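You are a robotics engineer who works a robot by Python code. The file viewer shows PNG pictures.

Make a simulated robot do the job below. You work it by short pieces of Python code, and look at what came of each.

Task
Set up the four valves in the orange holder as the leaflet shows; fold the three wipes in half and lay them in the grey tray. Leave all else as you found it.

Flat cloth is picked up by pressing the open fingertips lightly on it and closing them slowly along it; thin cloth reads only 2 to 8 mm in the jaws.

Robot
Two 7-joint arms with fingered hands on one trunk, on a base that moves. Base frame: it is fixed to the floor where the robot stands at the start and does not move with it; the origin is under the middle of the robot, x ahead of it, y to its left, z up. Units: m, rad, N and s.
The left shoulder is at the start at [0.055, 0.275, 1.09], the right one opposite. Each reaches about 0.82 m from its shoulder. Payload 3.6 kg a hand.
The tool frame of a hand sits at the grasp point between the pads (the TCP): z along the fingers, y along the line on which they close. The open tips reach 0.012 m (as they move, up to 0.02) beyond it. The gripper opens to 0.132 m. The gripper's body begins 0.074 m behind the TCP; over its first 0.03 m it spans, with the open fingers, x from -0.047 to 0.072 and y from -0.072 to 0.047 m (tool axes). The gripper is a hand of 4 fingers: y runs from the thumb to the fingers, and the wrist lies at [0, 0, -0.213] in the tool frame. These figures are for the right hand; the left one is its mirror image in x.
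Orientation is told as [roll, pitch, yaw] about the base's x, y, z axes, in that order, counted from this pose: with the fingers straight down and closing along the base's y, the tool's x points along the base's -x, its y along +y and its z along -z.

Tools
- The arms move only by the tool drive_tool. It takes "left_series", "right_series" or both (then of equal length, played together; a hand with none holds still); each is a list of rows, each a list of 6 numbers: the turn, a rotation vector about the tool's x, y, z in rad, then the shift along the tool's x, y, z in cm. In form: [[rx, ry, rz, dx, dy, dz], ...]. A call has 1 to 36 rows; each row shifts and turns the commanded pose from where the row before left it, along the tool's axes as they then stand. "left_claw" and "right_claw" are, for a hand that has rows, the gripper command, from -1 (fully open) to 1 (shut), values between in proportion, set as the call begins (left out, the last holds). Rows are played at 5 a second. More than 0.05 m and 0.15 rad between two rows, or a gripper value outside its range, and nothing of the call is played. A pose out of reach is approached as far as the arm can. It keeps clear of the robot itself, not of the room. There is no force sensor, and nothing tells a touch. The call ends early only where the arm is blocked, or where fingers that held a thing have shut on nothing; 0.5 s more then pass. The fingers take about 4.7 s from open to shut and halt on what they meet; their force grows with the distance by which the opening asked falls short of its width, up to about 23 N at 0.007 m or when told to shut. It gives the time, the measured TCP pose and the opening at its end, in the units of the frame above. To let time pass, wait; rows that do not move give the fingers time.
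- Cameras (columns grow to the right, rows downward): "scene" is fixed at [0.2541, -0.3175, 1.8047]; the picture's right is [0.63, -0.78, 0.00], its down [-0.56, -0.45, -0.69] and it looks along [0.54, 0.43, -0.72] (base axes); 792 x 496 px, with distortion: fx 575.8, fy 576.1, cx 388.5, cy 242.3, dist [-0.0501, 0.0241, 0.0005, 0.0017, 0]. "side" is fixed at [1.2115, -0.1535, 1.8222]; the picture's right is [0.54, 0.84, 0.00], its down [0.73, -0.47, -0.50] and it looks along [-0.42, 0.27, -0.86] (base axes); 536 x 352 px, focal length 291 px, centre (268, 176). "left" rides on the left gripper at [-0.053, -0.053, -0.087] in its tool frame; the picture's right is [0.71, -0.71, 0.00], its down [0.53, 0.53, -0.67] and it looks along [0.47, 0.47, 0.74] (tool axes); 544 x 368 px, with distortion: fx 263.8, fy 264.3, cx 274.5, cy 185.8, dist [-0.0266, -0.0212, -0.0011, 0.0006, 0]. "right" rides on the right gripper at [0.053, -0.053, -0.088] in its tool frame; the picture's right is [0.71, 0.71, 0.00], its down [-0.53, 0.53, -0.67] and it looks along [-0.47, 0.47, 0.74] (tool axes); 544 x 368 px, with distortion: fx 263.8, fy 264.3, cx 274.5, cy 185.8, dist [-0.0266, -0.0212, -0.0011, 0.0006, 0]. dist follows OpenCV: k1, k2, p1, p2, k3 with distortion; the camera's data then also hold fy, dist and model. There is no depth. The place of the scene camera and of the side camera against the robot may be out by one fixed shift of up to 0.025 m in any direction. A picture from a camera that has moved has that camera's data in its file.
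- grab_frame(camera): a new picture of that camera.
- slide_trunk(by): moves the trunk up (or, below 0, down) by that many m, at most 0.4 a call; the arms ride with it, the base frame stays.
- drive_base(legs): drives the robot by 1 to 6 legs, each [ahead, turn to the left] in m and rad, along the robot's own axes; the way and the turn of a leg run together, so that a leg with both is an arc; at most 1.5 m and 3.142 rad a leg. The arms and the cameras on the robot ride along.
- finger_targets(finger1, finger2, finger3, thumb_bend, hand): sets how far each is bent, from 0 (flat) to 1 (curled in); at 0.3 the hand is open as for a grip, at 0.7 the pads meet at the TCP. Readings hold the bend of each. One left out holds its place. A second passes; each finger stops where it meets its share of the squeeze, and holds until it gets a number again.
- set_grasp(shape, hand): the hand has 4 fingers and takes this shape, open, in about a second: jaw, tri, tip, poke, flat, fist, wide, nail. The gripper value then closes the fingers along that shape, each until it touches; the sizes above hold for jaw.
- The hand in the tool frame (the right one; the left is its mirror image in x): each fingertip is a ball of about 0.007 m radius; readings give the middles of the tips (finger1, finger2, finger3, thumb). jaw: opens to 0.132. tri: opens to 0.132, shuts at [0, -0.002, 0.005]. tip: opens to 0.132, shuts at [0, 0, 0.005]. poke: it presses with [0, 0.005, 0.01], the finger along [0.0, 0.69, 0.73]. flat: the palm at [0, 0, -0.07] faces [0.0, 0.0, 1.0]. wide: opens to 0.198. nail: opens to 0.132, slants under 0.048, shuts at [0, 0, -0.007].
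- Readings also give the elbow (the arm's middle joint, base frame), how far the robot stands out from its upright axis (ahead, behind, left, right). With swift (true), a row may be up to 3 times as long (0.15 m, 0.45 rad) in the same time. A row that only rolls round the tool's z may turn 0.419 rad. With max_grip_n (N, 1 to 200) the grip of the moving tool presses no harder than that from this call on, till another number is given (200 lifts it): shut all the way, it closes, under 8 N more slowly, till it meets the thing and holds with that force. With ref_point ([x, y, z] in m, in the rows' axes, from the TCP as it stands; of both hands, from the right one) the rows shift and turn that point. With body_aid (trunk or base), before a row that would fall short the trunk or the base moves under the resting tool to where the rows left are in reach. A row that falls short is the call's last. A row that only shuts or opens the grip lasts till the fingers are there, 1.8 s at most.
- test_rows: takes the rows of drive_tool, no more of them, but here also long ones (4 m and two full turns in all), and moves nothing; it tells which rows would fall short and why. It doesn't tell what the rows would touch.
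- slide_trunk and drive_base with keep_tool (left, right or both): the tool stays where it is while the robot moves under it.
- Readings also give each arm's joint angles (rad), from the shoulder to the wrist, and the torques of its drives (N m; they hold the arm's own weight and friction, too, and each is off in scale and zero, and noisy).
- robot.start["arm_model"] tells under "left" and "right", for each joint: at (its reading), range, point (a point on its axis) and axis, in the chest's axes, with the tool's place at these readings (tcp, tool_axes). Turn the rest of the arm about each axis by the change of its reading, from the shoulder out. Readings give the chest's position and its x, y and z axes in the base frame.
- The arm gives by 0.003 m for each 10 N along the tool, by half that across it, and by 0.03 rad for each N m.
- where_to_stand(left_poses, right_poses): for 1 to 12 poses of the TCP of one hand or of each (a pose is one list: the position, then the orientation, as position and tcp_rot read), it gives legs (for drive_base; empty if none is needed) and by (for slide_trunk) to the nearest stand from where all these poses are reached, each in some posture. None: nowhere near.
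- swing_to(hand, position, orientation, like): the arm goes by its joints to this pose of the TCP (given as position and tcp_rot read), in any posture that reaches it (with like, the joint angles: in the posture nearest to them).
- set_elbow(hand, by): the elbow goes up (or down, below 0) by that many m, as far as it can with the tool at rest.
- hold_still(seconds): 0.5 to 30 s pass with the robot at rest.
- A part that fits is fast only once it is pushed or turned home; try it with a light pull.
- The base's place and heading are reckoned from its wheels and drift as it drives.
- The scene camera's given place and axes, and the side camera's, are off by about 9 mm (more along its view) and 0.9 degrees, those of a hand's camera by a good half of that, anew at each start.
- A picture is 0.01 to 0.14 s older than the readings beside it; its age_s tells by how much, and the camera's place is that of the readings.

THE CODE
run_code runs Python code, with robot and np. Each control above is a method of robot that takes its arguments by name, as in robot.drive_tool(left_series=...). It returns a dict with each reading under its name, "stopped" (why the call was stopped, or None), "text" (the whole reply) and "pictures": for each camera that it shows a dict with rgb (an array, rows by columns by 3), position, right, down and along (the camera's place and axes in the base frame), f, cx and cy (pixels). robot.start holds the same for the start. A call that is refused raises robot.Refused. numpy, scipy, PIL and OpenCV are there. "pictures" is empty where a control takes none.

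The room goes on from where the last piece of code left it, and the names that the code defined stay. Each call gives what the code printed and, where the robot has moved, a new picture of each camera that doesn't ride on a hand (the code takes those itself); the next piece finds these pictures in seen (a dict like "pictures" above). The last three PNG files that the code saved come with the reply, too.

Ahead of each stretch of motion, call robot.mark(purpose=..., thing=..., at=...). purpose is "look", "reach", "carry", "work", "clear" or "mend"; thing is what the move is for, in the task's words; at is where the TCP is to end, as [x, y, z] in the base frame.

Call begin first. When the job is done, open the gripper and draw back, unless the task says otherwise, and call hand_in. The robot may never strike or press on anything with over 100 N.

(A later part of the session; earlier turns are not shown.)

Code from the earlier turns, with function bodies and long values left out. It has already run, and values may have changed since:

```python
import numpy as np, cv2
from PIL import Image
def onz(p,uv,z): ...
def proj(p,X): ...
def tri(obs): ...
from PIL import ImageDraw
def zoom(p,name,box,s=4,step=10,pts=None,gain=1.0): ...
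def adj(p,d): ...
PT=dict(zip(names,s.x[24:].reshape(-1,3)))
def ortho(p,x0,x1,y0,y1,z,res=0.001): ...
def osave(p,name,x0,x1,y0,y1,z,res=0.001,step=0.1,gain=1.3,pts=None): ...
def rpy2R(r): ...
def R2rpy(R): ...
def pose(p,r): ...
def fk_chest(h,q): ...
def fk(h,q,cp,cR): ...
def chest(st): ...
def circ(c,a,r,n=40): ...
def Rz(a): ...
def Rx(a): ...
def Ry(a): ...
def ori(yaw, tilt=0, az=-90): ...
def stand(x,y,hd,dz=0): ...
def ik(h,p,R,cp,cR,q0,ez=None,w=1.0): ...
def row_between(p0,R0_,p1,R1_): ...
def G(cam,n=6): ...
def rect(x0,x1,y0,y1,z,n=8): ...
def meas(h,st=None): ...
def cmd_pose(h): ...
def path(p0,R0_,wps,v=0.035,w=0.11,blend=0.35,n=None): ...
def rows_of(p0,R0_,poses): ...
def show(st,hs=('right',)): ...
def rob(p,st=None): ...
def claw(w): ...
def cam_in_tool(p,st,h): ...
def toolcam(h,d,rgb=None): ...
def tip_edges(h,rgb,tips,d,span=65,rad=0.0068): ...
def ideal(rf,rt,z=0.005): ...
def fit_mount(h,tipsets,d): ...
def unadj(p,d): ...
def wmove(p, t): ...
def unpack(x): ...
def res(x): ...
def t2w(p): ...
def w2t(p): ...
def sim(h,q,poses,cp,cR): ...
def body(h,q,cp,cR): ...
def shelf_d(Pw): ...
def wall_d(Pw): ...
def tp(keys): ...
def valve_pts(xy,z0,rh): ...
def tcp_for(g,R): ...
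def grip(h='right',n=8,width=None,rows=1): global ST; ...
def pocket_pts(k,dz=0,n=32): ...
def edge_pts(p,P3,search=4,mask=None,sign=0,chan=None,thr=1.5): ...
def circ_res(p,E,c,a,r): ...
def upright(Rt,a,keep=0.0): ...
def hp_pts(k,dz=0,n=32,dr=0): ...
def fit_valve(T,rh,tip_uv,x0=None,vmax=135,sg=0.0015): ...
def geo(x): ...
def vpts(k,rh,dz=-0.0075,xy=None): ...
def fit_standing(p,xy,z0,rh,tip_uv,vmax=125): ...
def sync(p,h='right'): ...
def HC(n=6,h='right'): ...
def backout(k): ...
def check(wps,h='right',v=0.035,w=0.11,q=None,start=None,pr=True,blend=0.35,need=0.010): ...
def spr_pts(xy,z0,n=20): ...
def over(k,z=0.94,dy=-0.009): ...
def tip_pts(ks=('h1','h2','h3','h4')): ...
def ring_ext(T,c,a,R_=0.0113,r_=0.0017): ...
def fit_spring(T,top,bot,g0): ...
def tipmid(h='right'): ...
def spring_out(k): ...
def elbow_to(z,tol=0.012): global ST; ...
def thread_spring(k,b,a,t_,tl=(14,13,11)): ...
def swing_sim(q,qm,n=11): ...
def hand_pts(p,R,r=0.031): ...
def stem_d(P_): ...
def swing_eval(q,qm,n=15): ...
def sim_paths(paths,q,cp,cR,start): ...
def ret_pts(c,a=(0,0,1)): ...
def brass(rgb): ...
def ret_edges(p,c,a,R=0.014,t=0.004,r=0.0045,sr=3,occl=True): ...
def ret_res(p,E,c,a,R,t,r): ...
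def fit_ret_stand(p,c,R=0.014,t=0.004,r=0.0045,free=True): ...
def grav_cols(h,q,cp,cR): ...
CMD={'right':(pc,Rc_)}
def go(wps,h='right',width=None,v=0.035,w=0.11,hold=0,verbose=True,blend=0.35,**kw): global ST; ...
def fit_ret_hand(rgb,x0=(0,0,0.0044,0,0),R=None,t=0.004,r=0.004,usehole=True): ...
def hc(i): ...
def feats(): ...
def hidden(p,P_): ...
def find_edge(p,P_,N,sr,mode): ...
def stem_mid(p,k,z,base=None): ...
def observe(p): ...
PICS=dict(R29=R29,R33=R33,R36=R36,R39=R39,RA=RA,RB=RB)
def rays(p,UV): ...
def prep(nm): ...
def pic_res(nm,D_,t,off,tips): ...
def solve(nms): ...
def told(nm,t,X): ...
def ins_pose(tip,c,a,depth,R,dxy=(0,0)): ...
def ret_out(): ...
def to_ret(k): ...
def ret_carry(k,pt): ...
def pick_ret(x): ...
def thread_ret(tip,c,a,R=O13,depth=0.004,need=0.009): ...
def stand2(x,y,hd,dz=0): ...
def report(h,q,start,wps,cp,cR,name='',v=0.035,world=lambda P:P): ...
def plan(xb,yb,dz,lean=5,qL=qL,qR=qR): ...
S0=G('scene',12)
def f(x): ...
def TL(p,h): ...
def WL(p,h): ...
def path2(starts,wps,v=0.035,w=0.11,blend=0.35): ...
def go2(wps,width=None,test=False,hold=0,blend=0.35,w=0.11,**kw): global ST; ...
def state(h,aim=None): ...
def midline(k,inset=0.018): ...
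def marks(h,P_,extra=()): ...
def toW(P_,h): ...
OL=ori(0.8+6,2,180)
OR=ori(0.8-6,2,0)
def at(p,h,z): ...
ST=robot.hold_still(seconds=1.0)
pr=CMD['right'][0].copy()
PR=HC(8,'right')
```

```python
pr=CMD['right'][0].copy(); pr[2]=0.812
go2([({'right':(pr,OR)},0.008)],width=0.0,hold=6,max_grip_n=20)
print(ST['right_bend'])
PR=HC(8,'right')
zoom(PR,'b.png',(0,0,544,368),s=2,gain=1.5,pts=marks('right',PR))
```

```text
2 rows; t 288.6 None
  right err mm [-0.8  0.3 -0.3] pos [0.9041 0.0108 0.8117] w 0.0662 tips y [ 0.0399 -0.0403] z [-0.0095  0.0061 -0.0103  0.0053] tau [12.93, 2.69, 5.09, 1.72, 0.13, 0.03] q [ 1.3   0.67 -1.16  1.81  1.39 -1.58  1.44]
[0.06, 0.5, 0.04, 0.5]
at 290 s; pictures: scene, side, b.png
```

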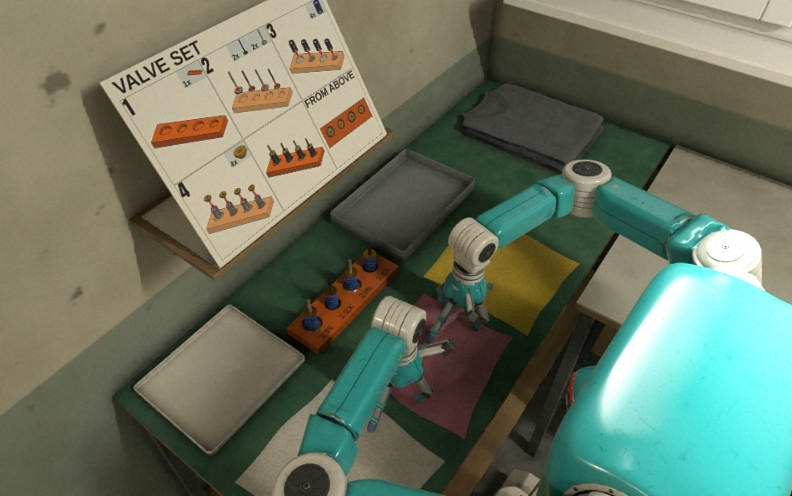

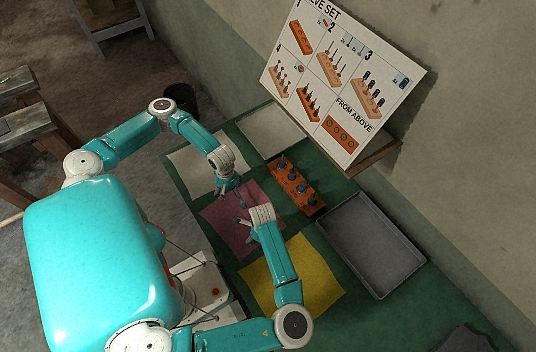

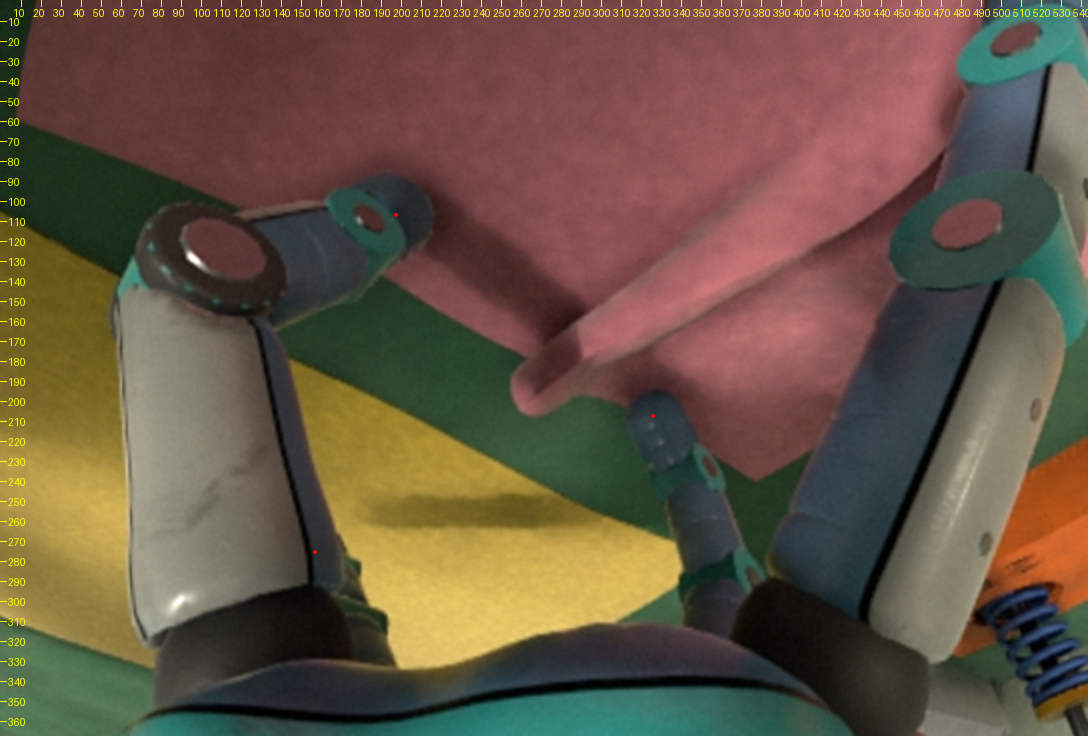

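```python
ST=robot.finger_targets(finger2=0.74,thumb_bend=0.74,hand='right')
print(ST['stopped'],ST['clock'],ST['right_bend'],ST['right_shape']); state('right')
PR=HC(8,'right')
zoom(PR,'b.png',(0,0,544,368),s=2,gain=1.5,pts=marks('right',PR))
```

```text
None 293.4 [0.06, 0.58, 0.04, 0.71] fingers
  right err mm [-0.6  1.3  1.4] pos [0.9043 0.0118 0.8134] w 0.0819 tips y [ 0.0244 -0.0036] z [-0.0095  0.0078 -0.0103  0.0034] tau [11.44, 2.46, 3.71, 2.18, 0.56, -0.08] q [ 1.3   0.67 -1.16  1.81  1.39 -1.58  1.44]
at 294 s; pictures: scene, side, b.png
```

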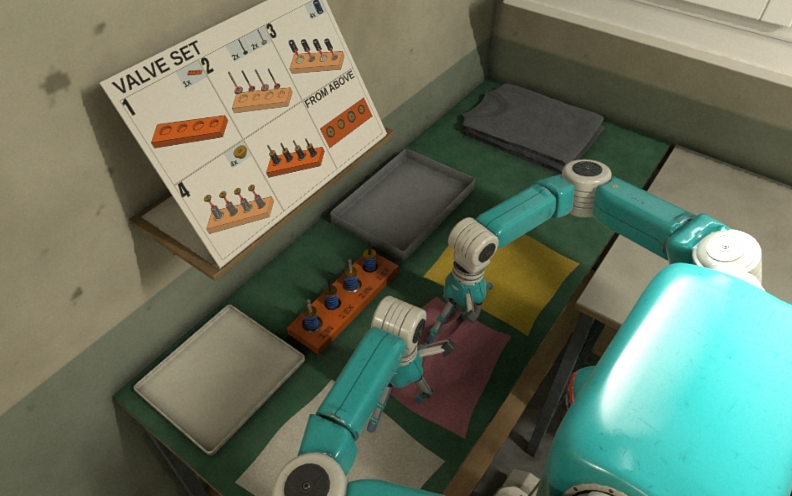

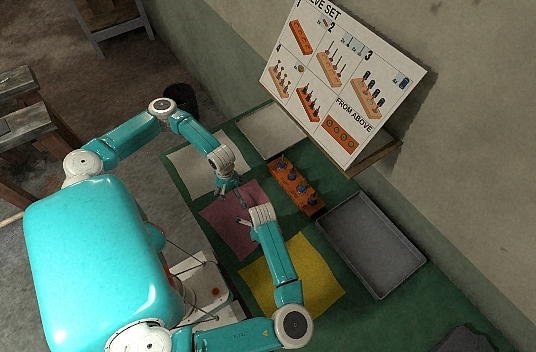

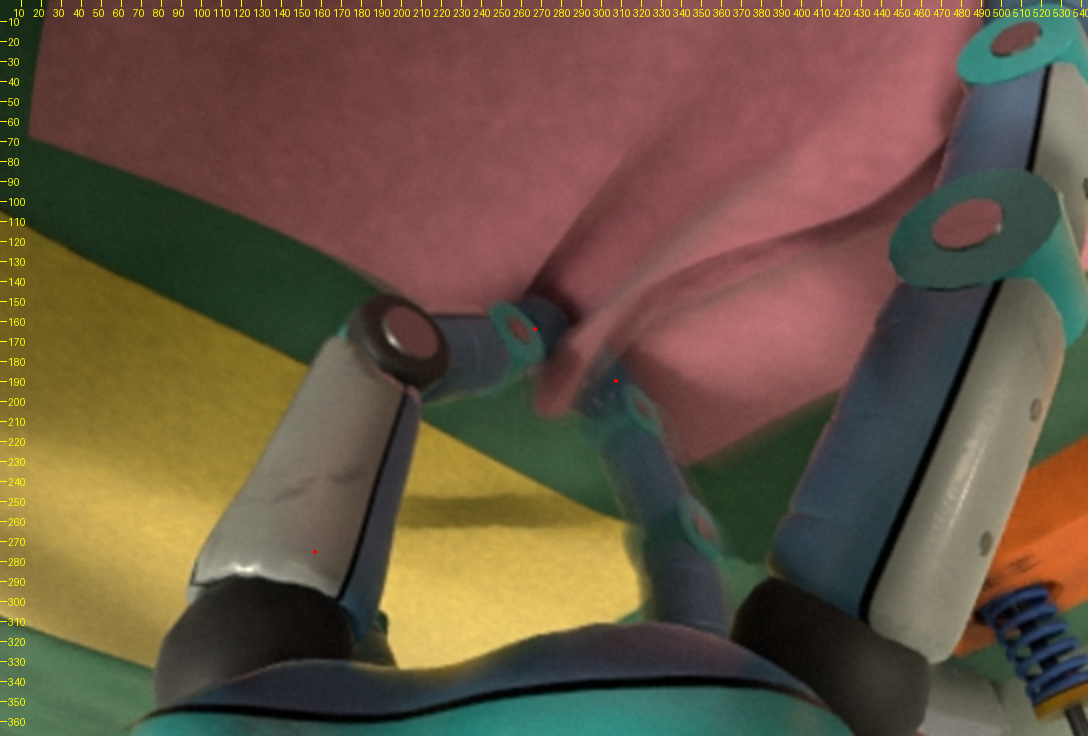

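```python
PR=HC(6,'right'); PL=HC(6,'left'); S=G('scene',8);D=G('side',8)
zoom(PR,'b.png',(150,60,470,300),s=4,gain=1.5)
osave(S,'a.png',0.6,1.05,-0.2,0.25,0.795,res=0.0005,step=0.05,gain=1.9,pts=[PT['p'+c] for c in 'ABCD'])
osave(D,'c.png',0.6,1.05,-0.2,0.25,0.795,res=0.0005,step=0.05,gain=1.9,pts=[PT['p'+c] for c in 'ABCD'])
print(robot.test_rows(right_series=[[0]*6])['text'])
```

```text
every row is in reach
right fingertips at the last pose, as now bent (base frame): [[0.81, 0.019, 0.824], [0.906, 0.021, 0.807], [1.002, 0.002, 0.818], [0.904, 0.008, 0.809]]
at 295 s; pictures: scene, side, b.png, a.png, c.png
```

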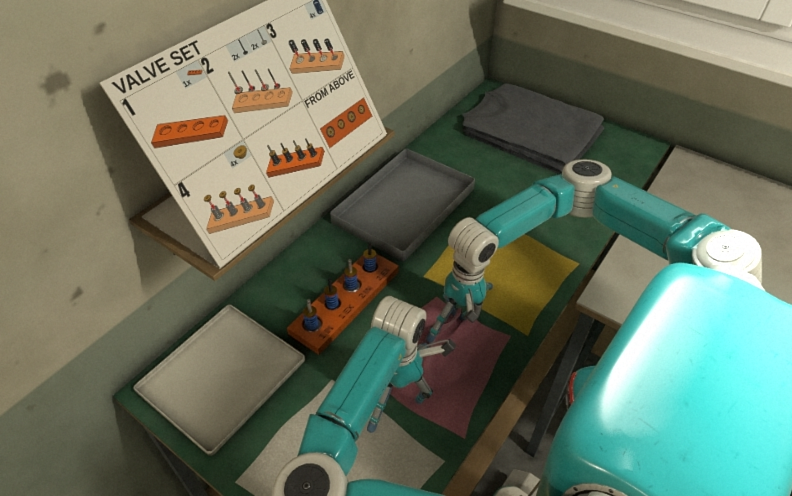

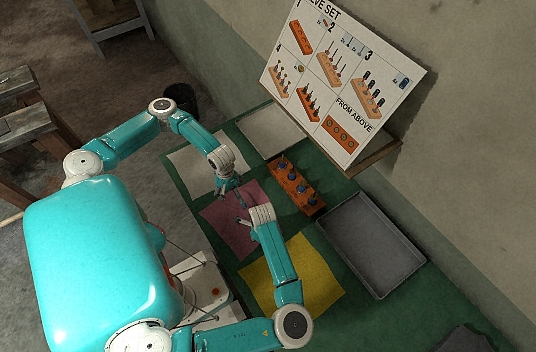

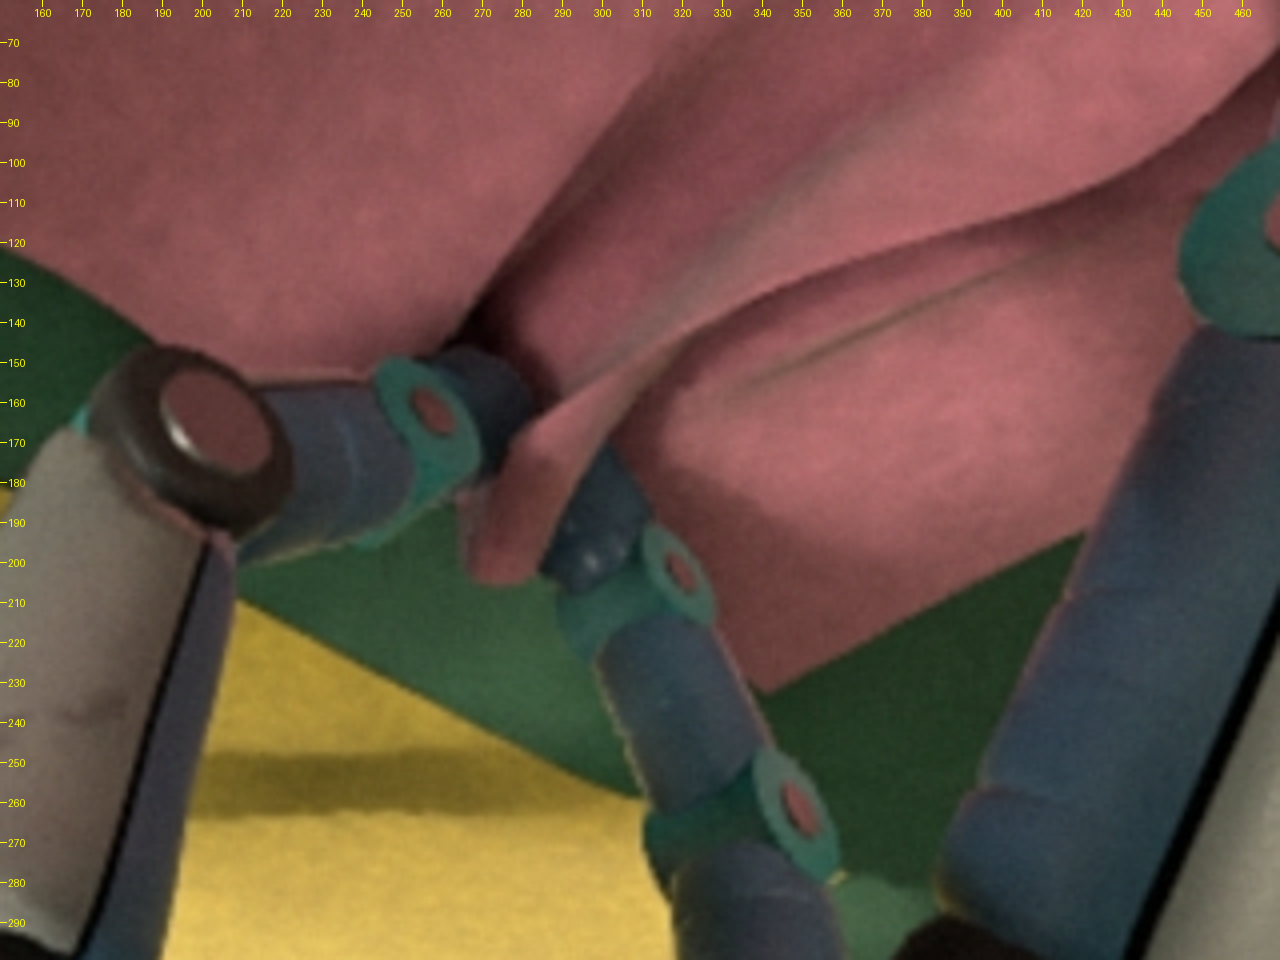

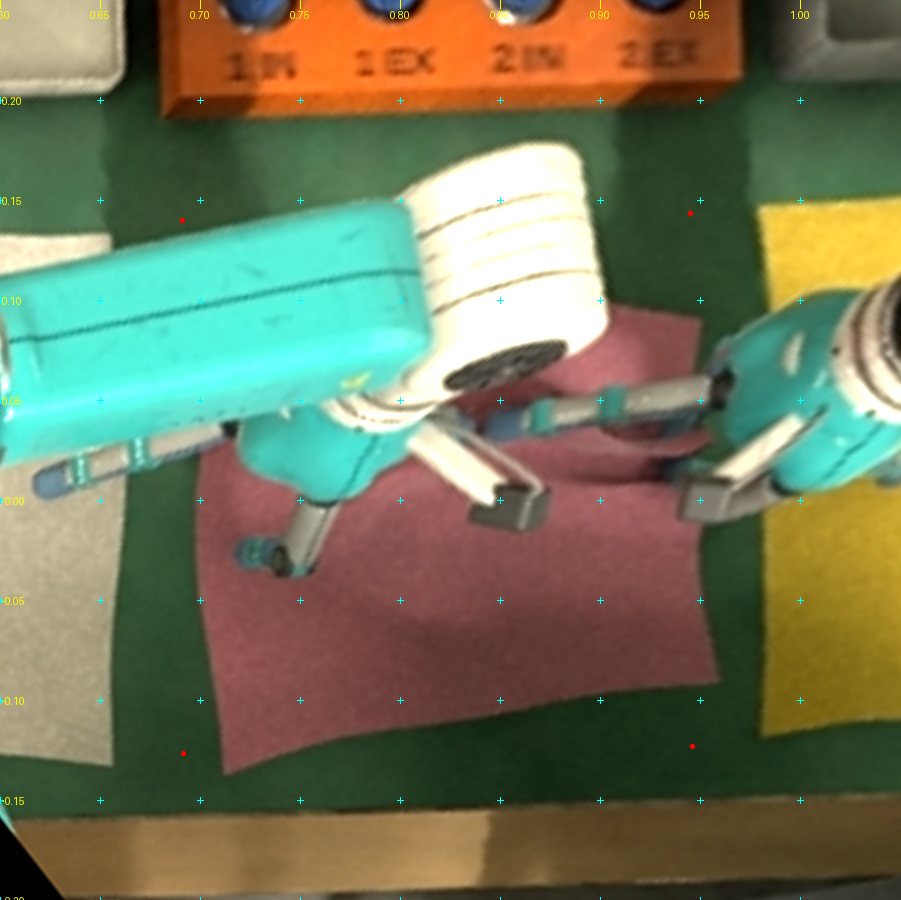

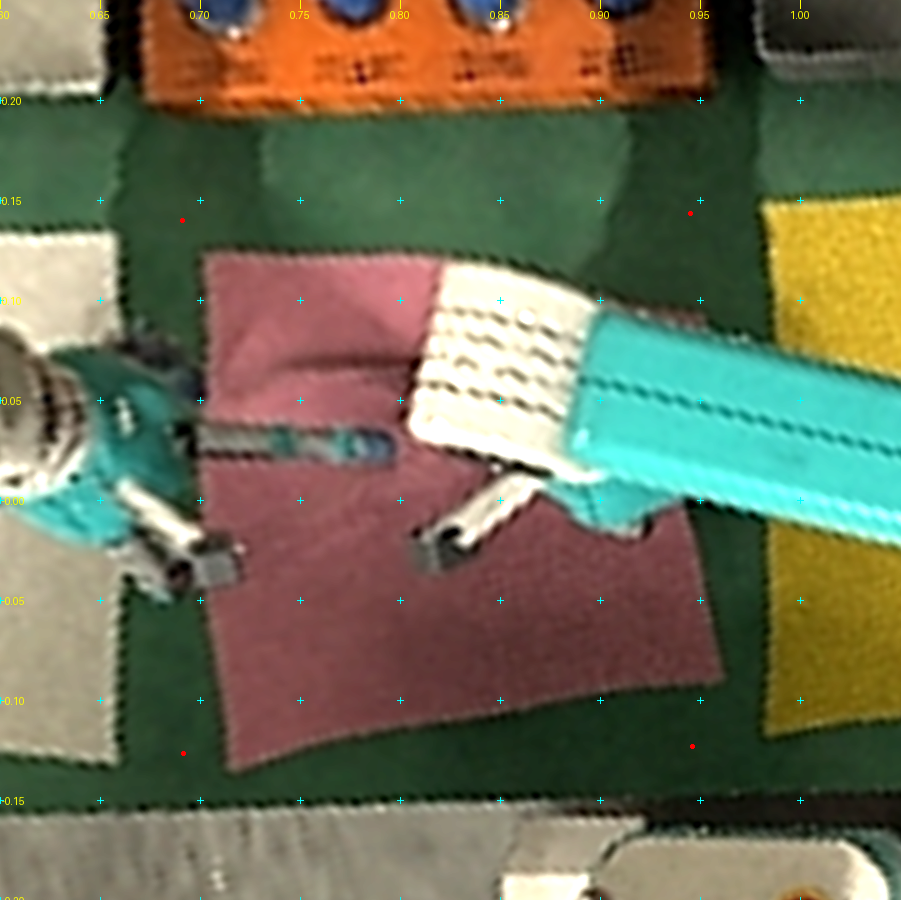

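```python
from scipy.ndimage import map_coordinates, gaussian_filter1d
def edge_profile(P_,a,b,z=0.793,half=0.012,ch=0,n=260):
    a=np.array(a[:2]);b=np.array(b[:2]);d=(b-a)/np.linalg.norm(b-a);nn=np.array([-d[1],d[0]]);L=np.linalg.norm(b-a)
    ss=np.linspace(0.004,L-0.004,n);ts=np.linspace(-half,half,121);out=[]
    img=(P_['rgb'].astype(float)/255)**2.2
    for s_ in ss:
        XY=a+s_*d+ts[:,None]*nn; uv=proj(P_,np.c_[XY,np.full(len(ts),z)])
        if uv.min()<1 or uv[:,0].max()>img.shape[1]-2 or uv[:,1].max()>img.shape[0]-2: out.append(np.nan);continue
        v=map_coordinates(img[...,0]/(img[...,1]+1e-3),[uv[:,1],uv[:,0]],order=1) if ch==1 else map_coordinates(img[...,0],[uv[:,1],uv[:,0]],order=1)
        g=np.abs(np.gradient(gaussian_filter1d(v,2)));i=g.argmax();lo,hi=max(0,i-10),min(len(ts),i+11)
        out.append((g[lo:hi]**2*ts[lo:hi]).sum()/(g[lo:hi]**2).sum())
    return ss,np.array(out)
def plot(curves,name,W=1200,H=300):
    im=Image.new('RGB',(W,H*len(curves)),'white');d=ImageDraw.Draw(im)
    for j,(x,y,lab) in enumerate(curves):
        ok=np.isfinite(y);x=x[ok];y=y[ok];lo,hi=np.percentile(y,1),np.percentile(y,99)
        for t in np.arange(0,0.28,0.02): d.line([(t/0.27*W,j*H),(t/0.27*W,j*H+H)],fill=(220,220,220));d.text((t/0.27*W,j*H),'%.2f'%t,fill='black')
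        d.line([(xx/0.27*W,j*H+H-10-(yy-lo)/(hi-lo+1e-9)*(H-30)) for xx,yy in zip(x,y)],fill='red');d.text((5,j*H+14),lab+' %.4f..%.4f'%(lo,hi),fill='blue')
    im.save(name)
Pq=PICS['OUT']; a_=onz(Pq,(511,37),0.797);b_=onz(Pq,(213,67),0.797)
s_,e_=edge_profile(Pq,a_,b_,z=0.797)
sl=np.gradient(gaussian_filter1d(e_,2.5),s_)
s2,e2=edge_profile(S0,PT['pD'],PT['pC']);s3,e3=edge_profile(S0,PT['wB'],PT['wA']);s4,e4=edge_profile(S0,PT['pB'],PT['pA']);s5,e5=edge_profile(S0,PT['yB'],PT['yA'])
em=(e3+e4+e5)/3
plot([(s_,e_,'pink far edge'),(s_,sl,'slope'),(s2,em,'right edges'),(s2,np.gradient(gaussian_filter1d(em,3),s2),'slope')],'a.png')
```

```text
at 295 s; pictures: a.png
```

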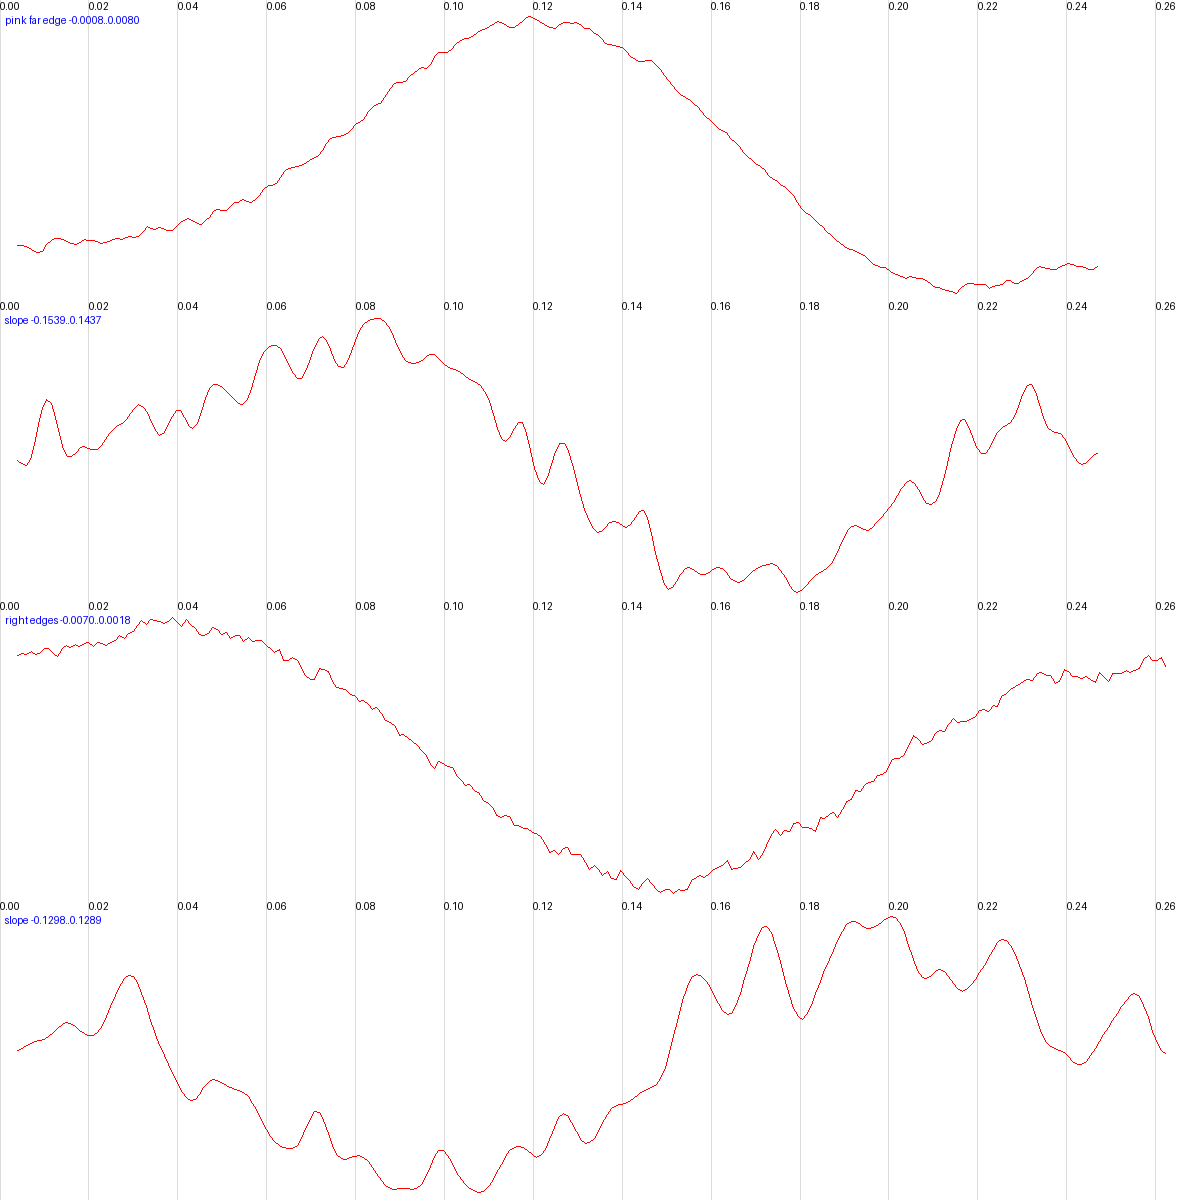

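```python
l=np.array([0.722,0.010,0.793])
robot.mark(purpose='mend',thing='pink wipe',at=[float(x) for x in at(l,'left',0.8092)])
go2([({'left':(at(l,'left',0.820),OL)},0.003),({'left':(at(l,'left',0.8092),OL)},0.004)],width=0.094)
robot.mark(purpose='work',thing='pink wipe',at=[float(x) for x in at(l,'left',0.8092)])
ST=robot.finger_targets(finger2=0.74,thumb_bend=0.74,hand='left')
print(ST['stopped'],ST['clock'],ST['left_bend'],ST['left_shape']); state('left'); state('right')
import time; time.sleep(1.5)
PL=HC(4,'left')
zoom(PL,'a.png',(0,0,544,368),s=2,gain=1.5)
print(robot.test_rows(left_series=[[0]*6])['text'])
```

```text
9 rows; t 297.4 None
  left err mm [ 0.1 -0.5  1. ] pos [0.6917 0.0045 0.8102] w 0.0904 tips y [ 0.0538 -0.0534] z [-0.0079  0.0049 -0.0096  0.0052] tau [12.14, 3.45, 5.3, 1.31, -0.29, 0.12] q [ 1.28  0.71 -1.16  1.86 -1.75  1.57 -1.64]
None 299.2 [0.06, 0.51, 0.05, 0.67] fingers
  left err mm [0.3 2.1 4.2] pos [0.6919 0.0071 0.8134] w 0.0819 tips y [ 0.0365 -0.0127] z [-0.0079  0.0076 -0.0096  0.0065] tau [9.84, 1.89, 2.83, 2.0, 0.71, 0.47] q [ 1.29  0.72 -1.16  1.86 -1.75  1.57 -1.64]
  right err mm [-0.4 -0.1 -0.4] pos [0.9045 0.0104 0.8116] w 0.0819 tips y [ 0.0099 -0.0036] z [-0.0095  0.0054 -0.0103  0.0034] tau [13.36, 3.22, 5.03, 1.99, 0.07, -0.02] q [ 1.3   0.67 -1.16  1.81  1.39 -1.58  1.44]
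every row is in reach
left fingertips at the last pose, as now bent (base frame): [[0.785, 0.016, 0.82], [0.688, 0.04, 0.8], [0.596, -0.006, 0.815], [0.691, 0.005, 0.807]]
at 300 s; pictures: scene, side, a.png
```

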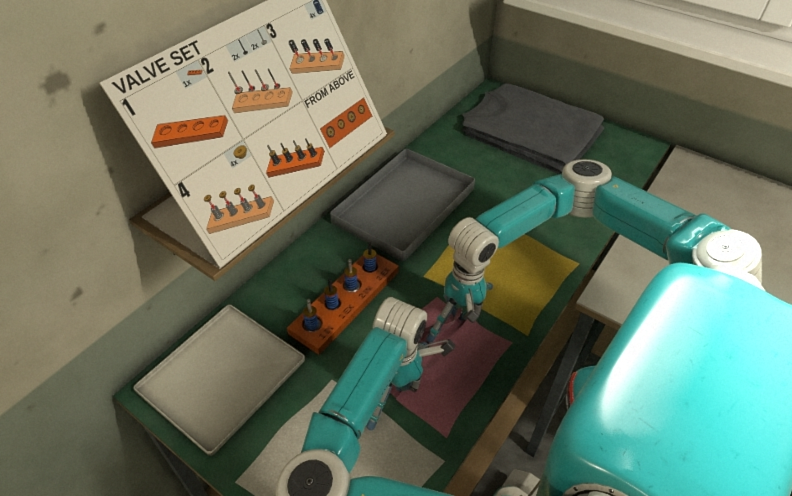

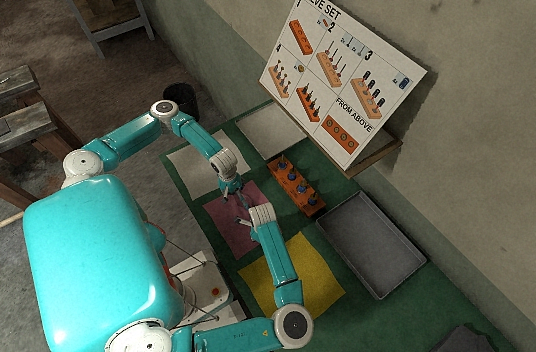

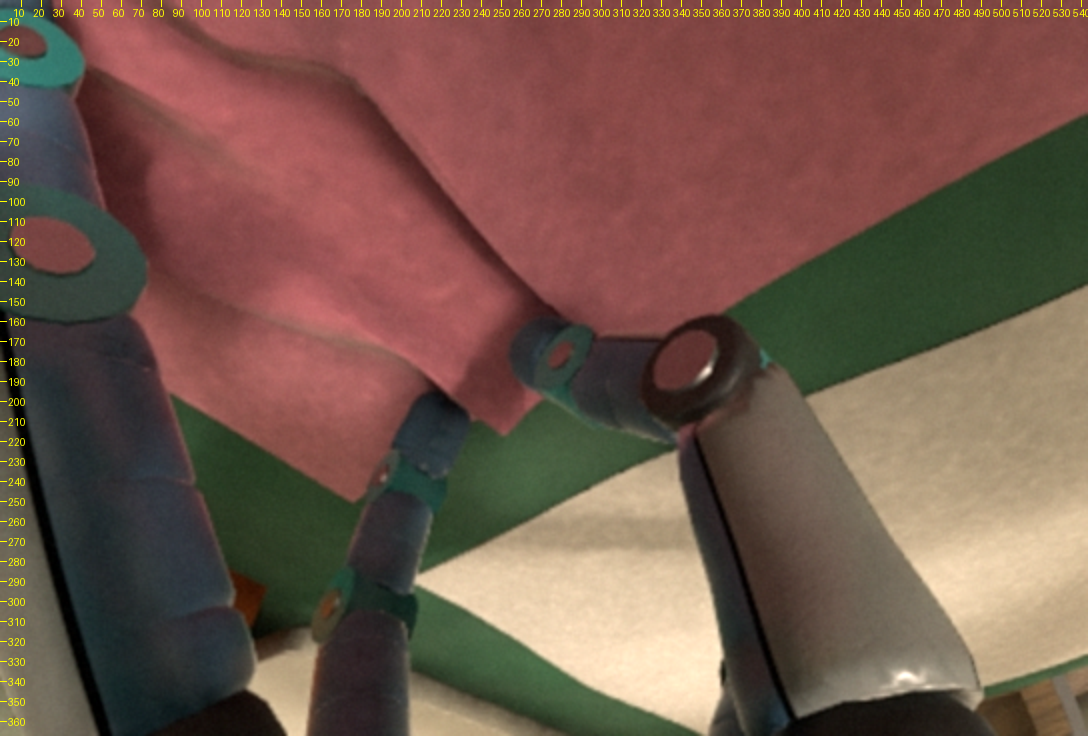

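```python
pl=CMD['left'][0].copy(); pl[2]=0.8122
go2([({'left':(pl,OL)},0.004)],hold=6)
print(ST['left_bend'])
time.sleep(1.0)
PL=HC(4,'left');S=G('scene',6)
zoom(PL,'a.png',(0,0,544,368),s=2,gain=1.5)
osave(S,'b.png',0.6,1.05,-0.2,0.25,0.795,res=0.0005,step=0.05,gain=1.9,pts=[PT['p'+c] for c in 'ABCD'])
print(robot.test_rows(left_series=[[0]*6])['text'])
```

```text
2 rows; t 301.9 None
  left err mm [ 0.  -0.5  1.4] pos [0.6916 0.0045 0.8136] w 0.0805 tips y [ 0.0089 -0.0045] z [-0.0079  0.0044 -0.0096  0.0025] tau [12.97, 2.94, 5.66, 1.48, -0.03, 0.3] q [ 1.29  0.72 -1.16  1.86 -1.74  1.58 -1.64]
[0.06, 0.69, 0.05, 0.71]
every row is in reach
left fingertips at the last pose, as now bent (base frame): [[0.785, 0.016, 0.823], [0.691, 0.014, 0.807], [0.596, -0.006, 0.818], [0.692, 0.001, 0.809]]
at 306 s; pictures: scene, side, a.png, b.png
```

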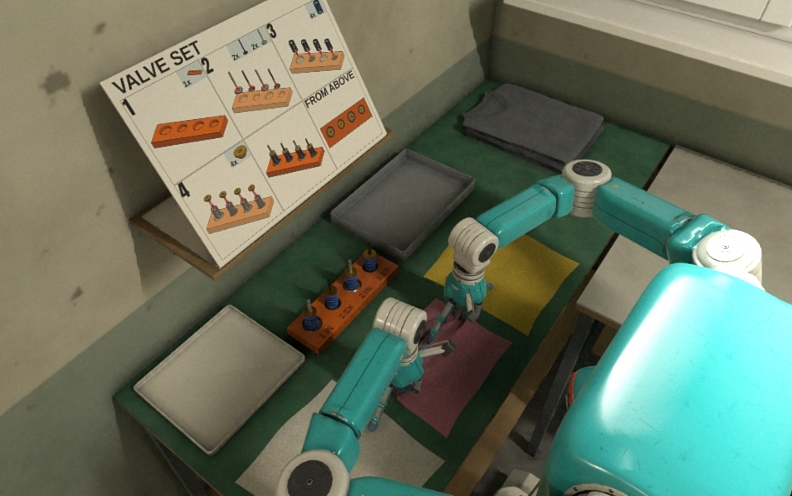

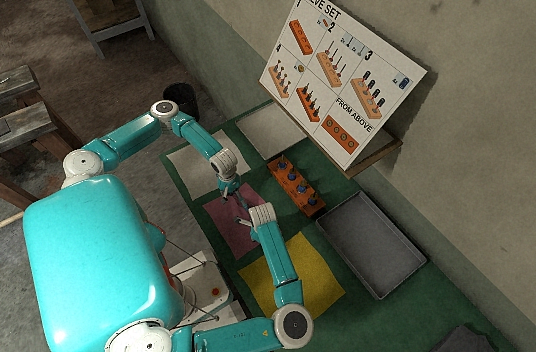

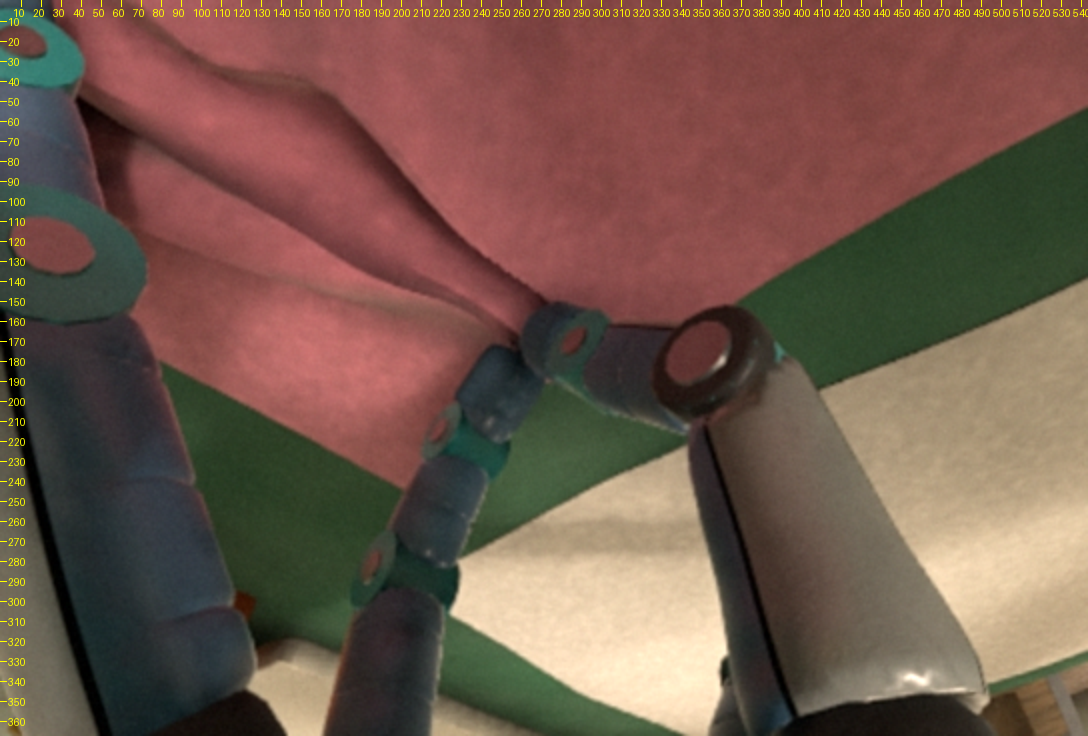

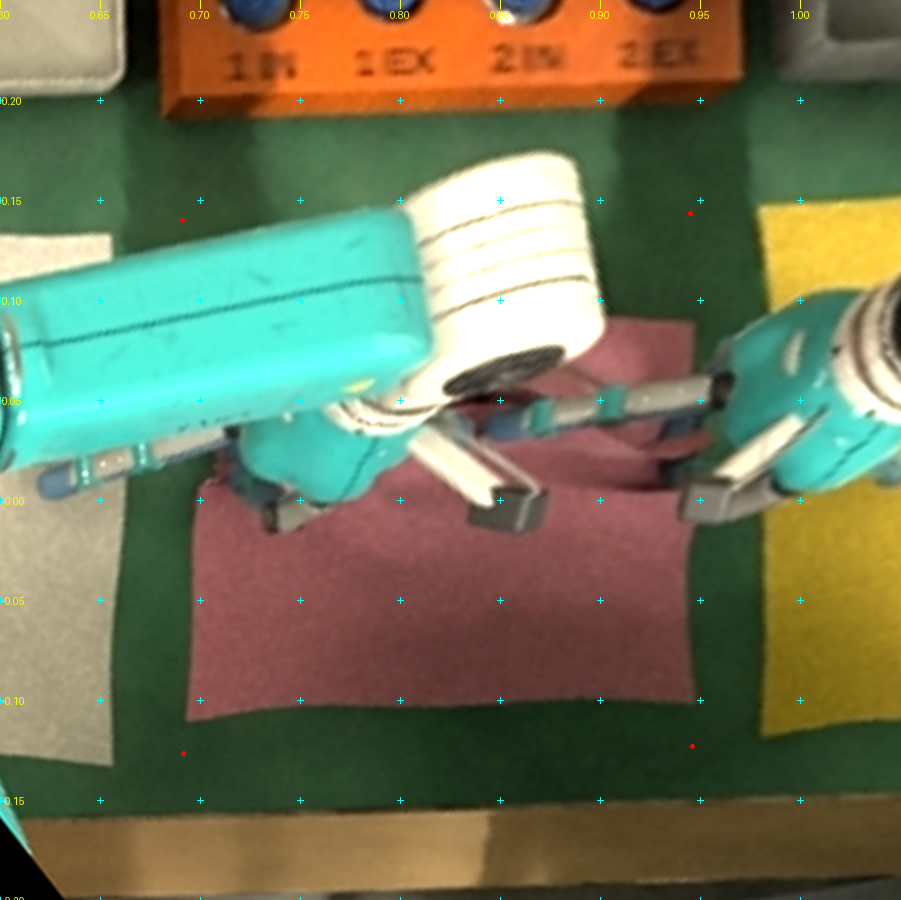

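```python
pl=CMD['left'][0]+[0,0,0.03];pr=CMD['right'][0]+[0,0,0.03]
robot.mark(purpose='work',thing='pink wipe',at=[float(x) for x in pr])
go2([({'left':(pl,OL),'right':(pr,OR)},0.008)])
PL=HC(4,'left');PR=HC(4,'right')
zoom(PL,'a.png',(0,0,544,368),s=2,gain=1.5)
zoom(PR,'b.png',(0,0,544,368),s=2,gain=1.5)
```

```text
6 rows; t 307.5 None
  left err mm [-0.4 -0.   0.3] pos [0.6912 0.0049 0.8425] w 0.0807 tips y [ 0.0075 -0.0045] z [-0.0079  0.0055 -0.0096  0.0025] tau [14.35, 3.44, 6.82, 0.94, -0.23, 0.32] q [ 1.33  0.73 -1.12  1.87 -1.69  1.62 -1.63]
  right err mm [ 0.4  0.7 -0.4] pos [0.9053 0.0112 0.8416] w 0.0819 tips y [ 0.0084 -0.0036] z [-0.0095  0.0044 -0.0103  0.0034] tau [13.27, 2.93, 4.93, 0.91, 0.2, -0.04] q [ 1.34  0.69 -1.12  1.82  1.44 -1.62  1.45]
at 309 s; pictures: scene, side, a.png, b.png
```

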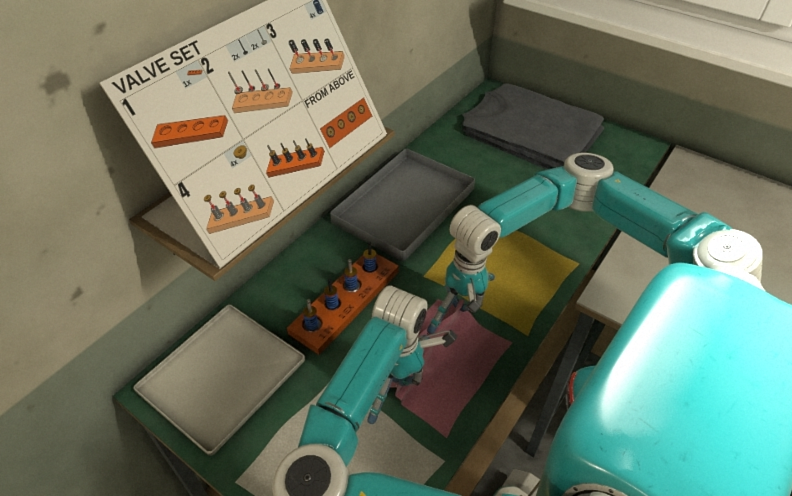

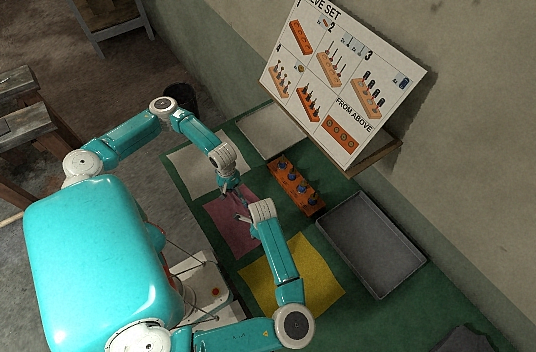

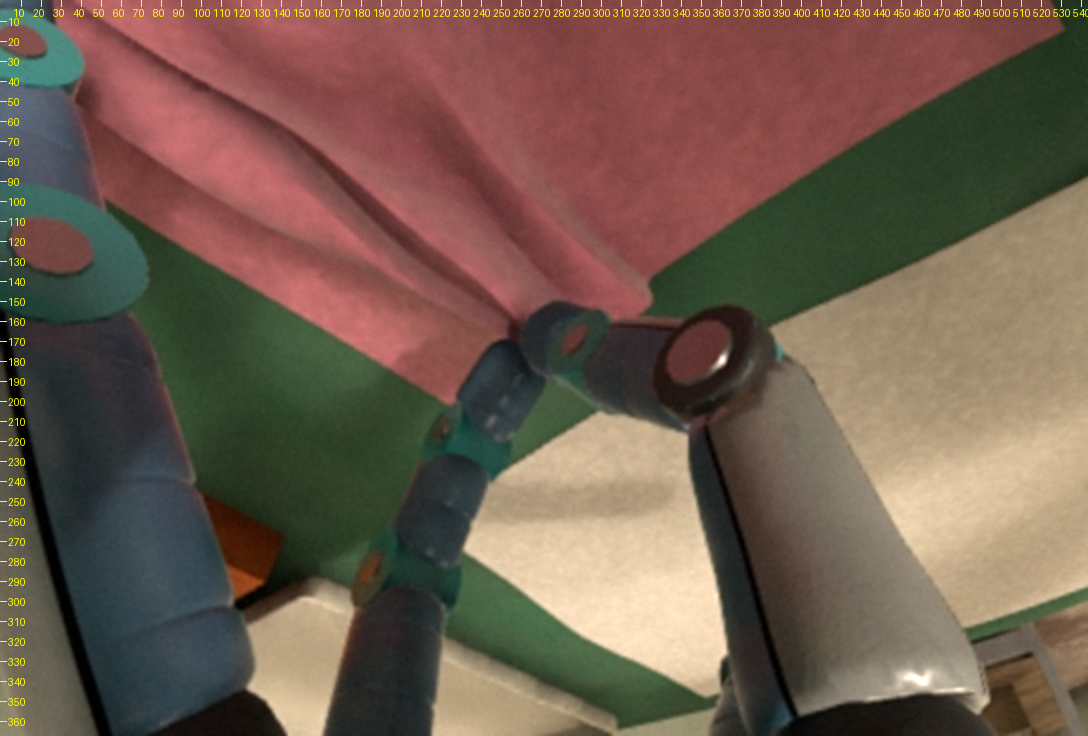

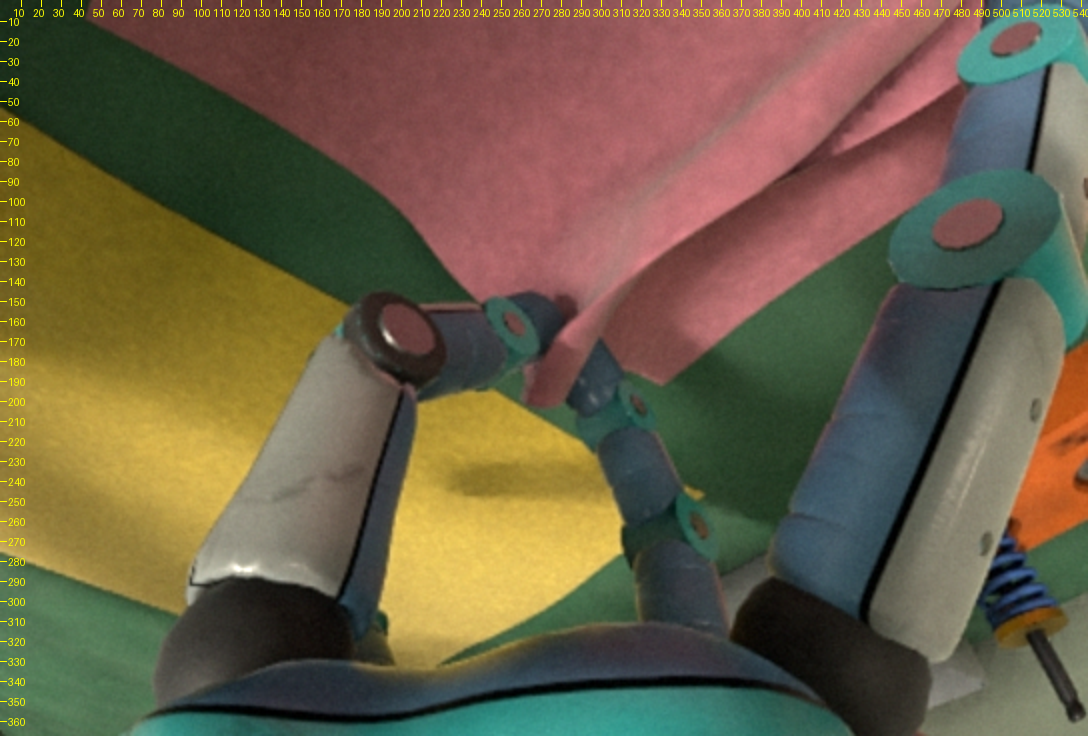

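```python
robot.mark(purpose='mend',thing='pink wipe',at=[float(x) for x in CMD['left'][0]])
ST=robot.drive_tool(left_series=[[0.]*6],left_claw=claw(0.075))
print(ST['stopped'],ST['left_shape'],ST['left_bend']); state('left'); state('right')
time.sleep(1.0)
PL=HC(6,'left');S=G('scene',8);D=G('side',8);PLw=toW(PL,'left')
zoom(PL,'a.png',(0,0,544,368),s=2,gain=1.5)
osave(PLw,'b.png',0.66,0.84,-0.13,0.13,0.795,res=0.00025,step=0.02,gain=1.6)
zoom(D,'c.png',(180,165,290,275),s=9,gain=1.9)
```

```text
None tip [0.06, 0.47, 0.05, 0.47]
  left err mm [-0.4 -0.3 -0. ] pos [0.6912 0.0047 0.8422] w 0.0747 tips y [ 0.0441 -0.0435] z [-0.0079  0.0063 -0.0096  0.0052] tau [14.07, 3.6, 7.08, 1.18, -0.35, 0.13] q [ 1.33  0.73 -1.12  1.87 -1.69  1.62 -1.63]
  right err mm [ 0.3  0.7 -0.5] pos [0.9052 0.0112 0.8415] w 0.0819 tips y [ 0.0084 -0.0036] z [-0.0095  0.0044 -0.0103  0.0034] tau [13.22, 2.75, 4.71, 1.46, 0.08, -0.03] q [ 1.34  0.69 -1.12  1.82  1.44 -1.62  1.45]
at 311 s; pictures: scene, side, a.png, b.png, c.png
```

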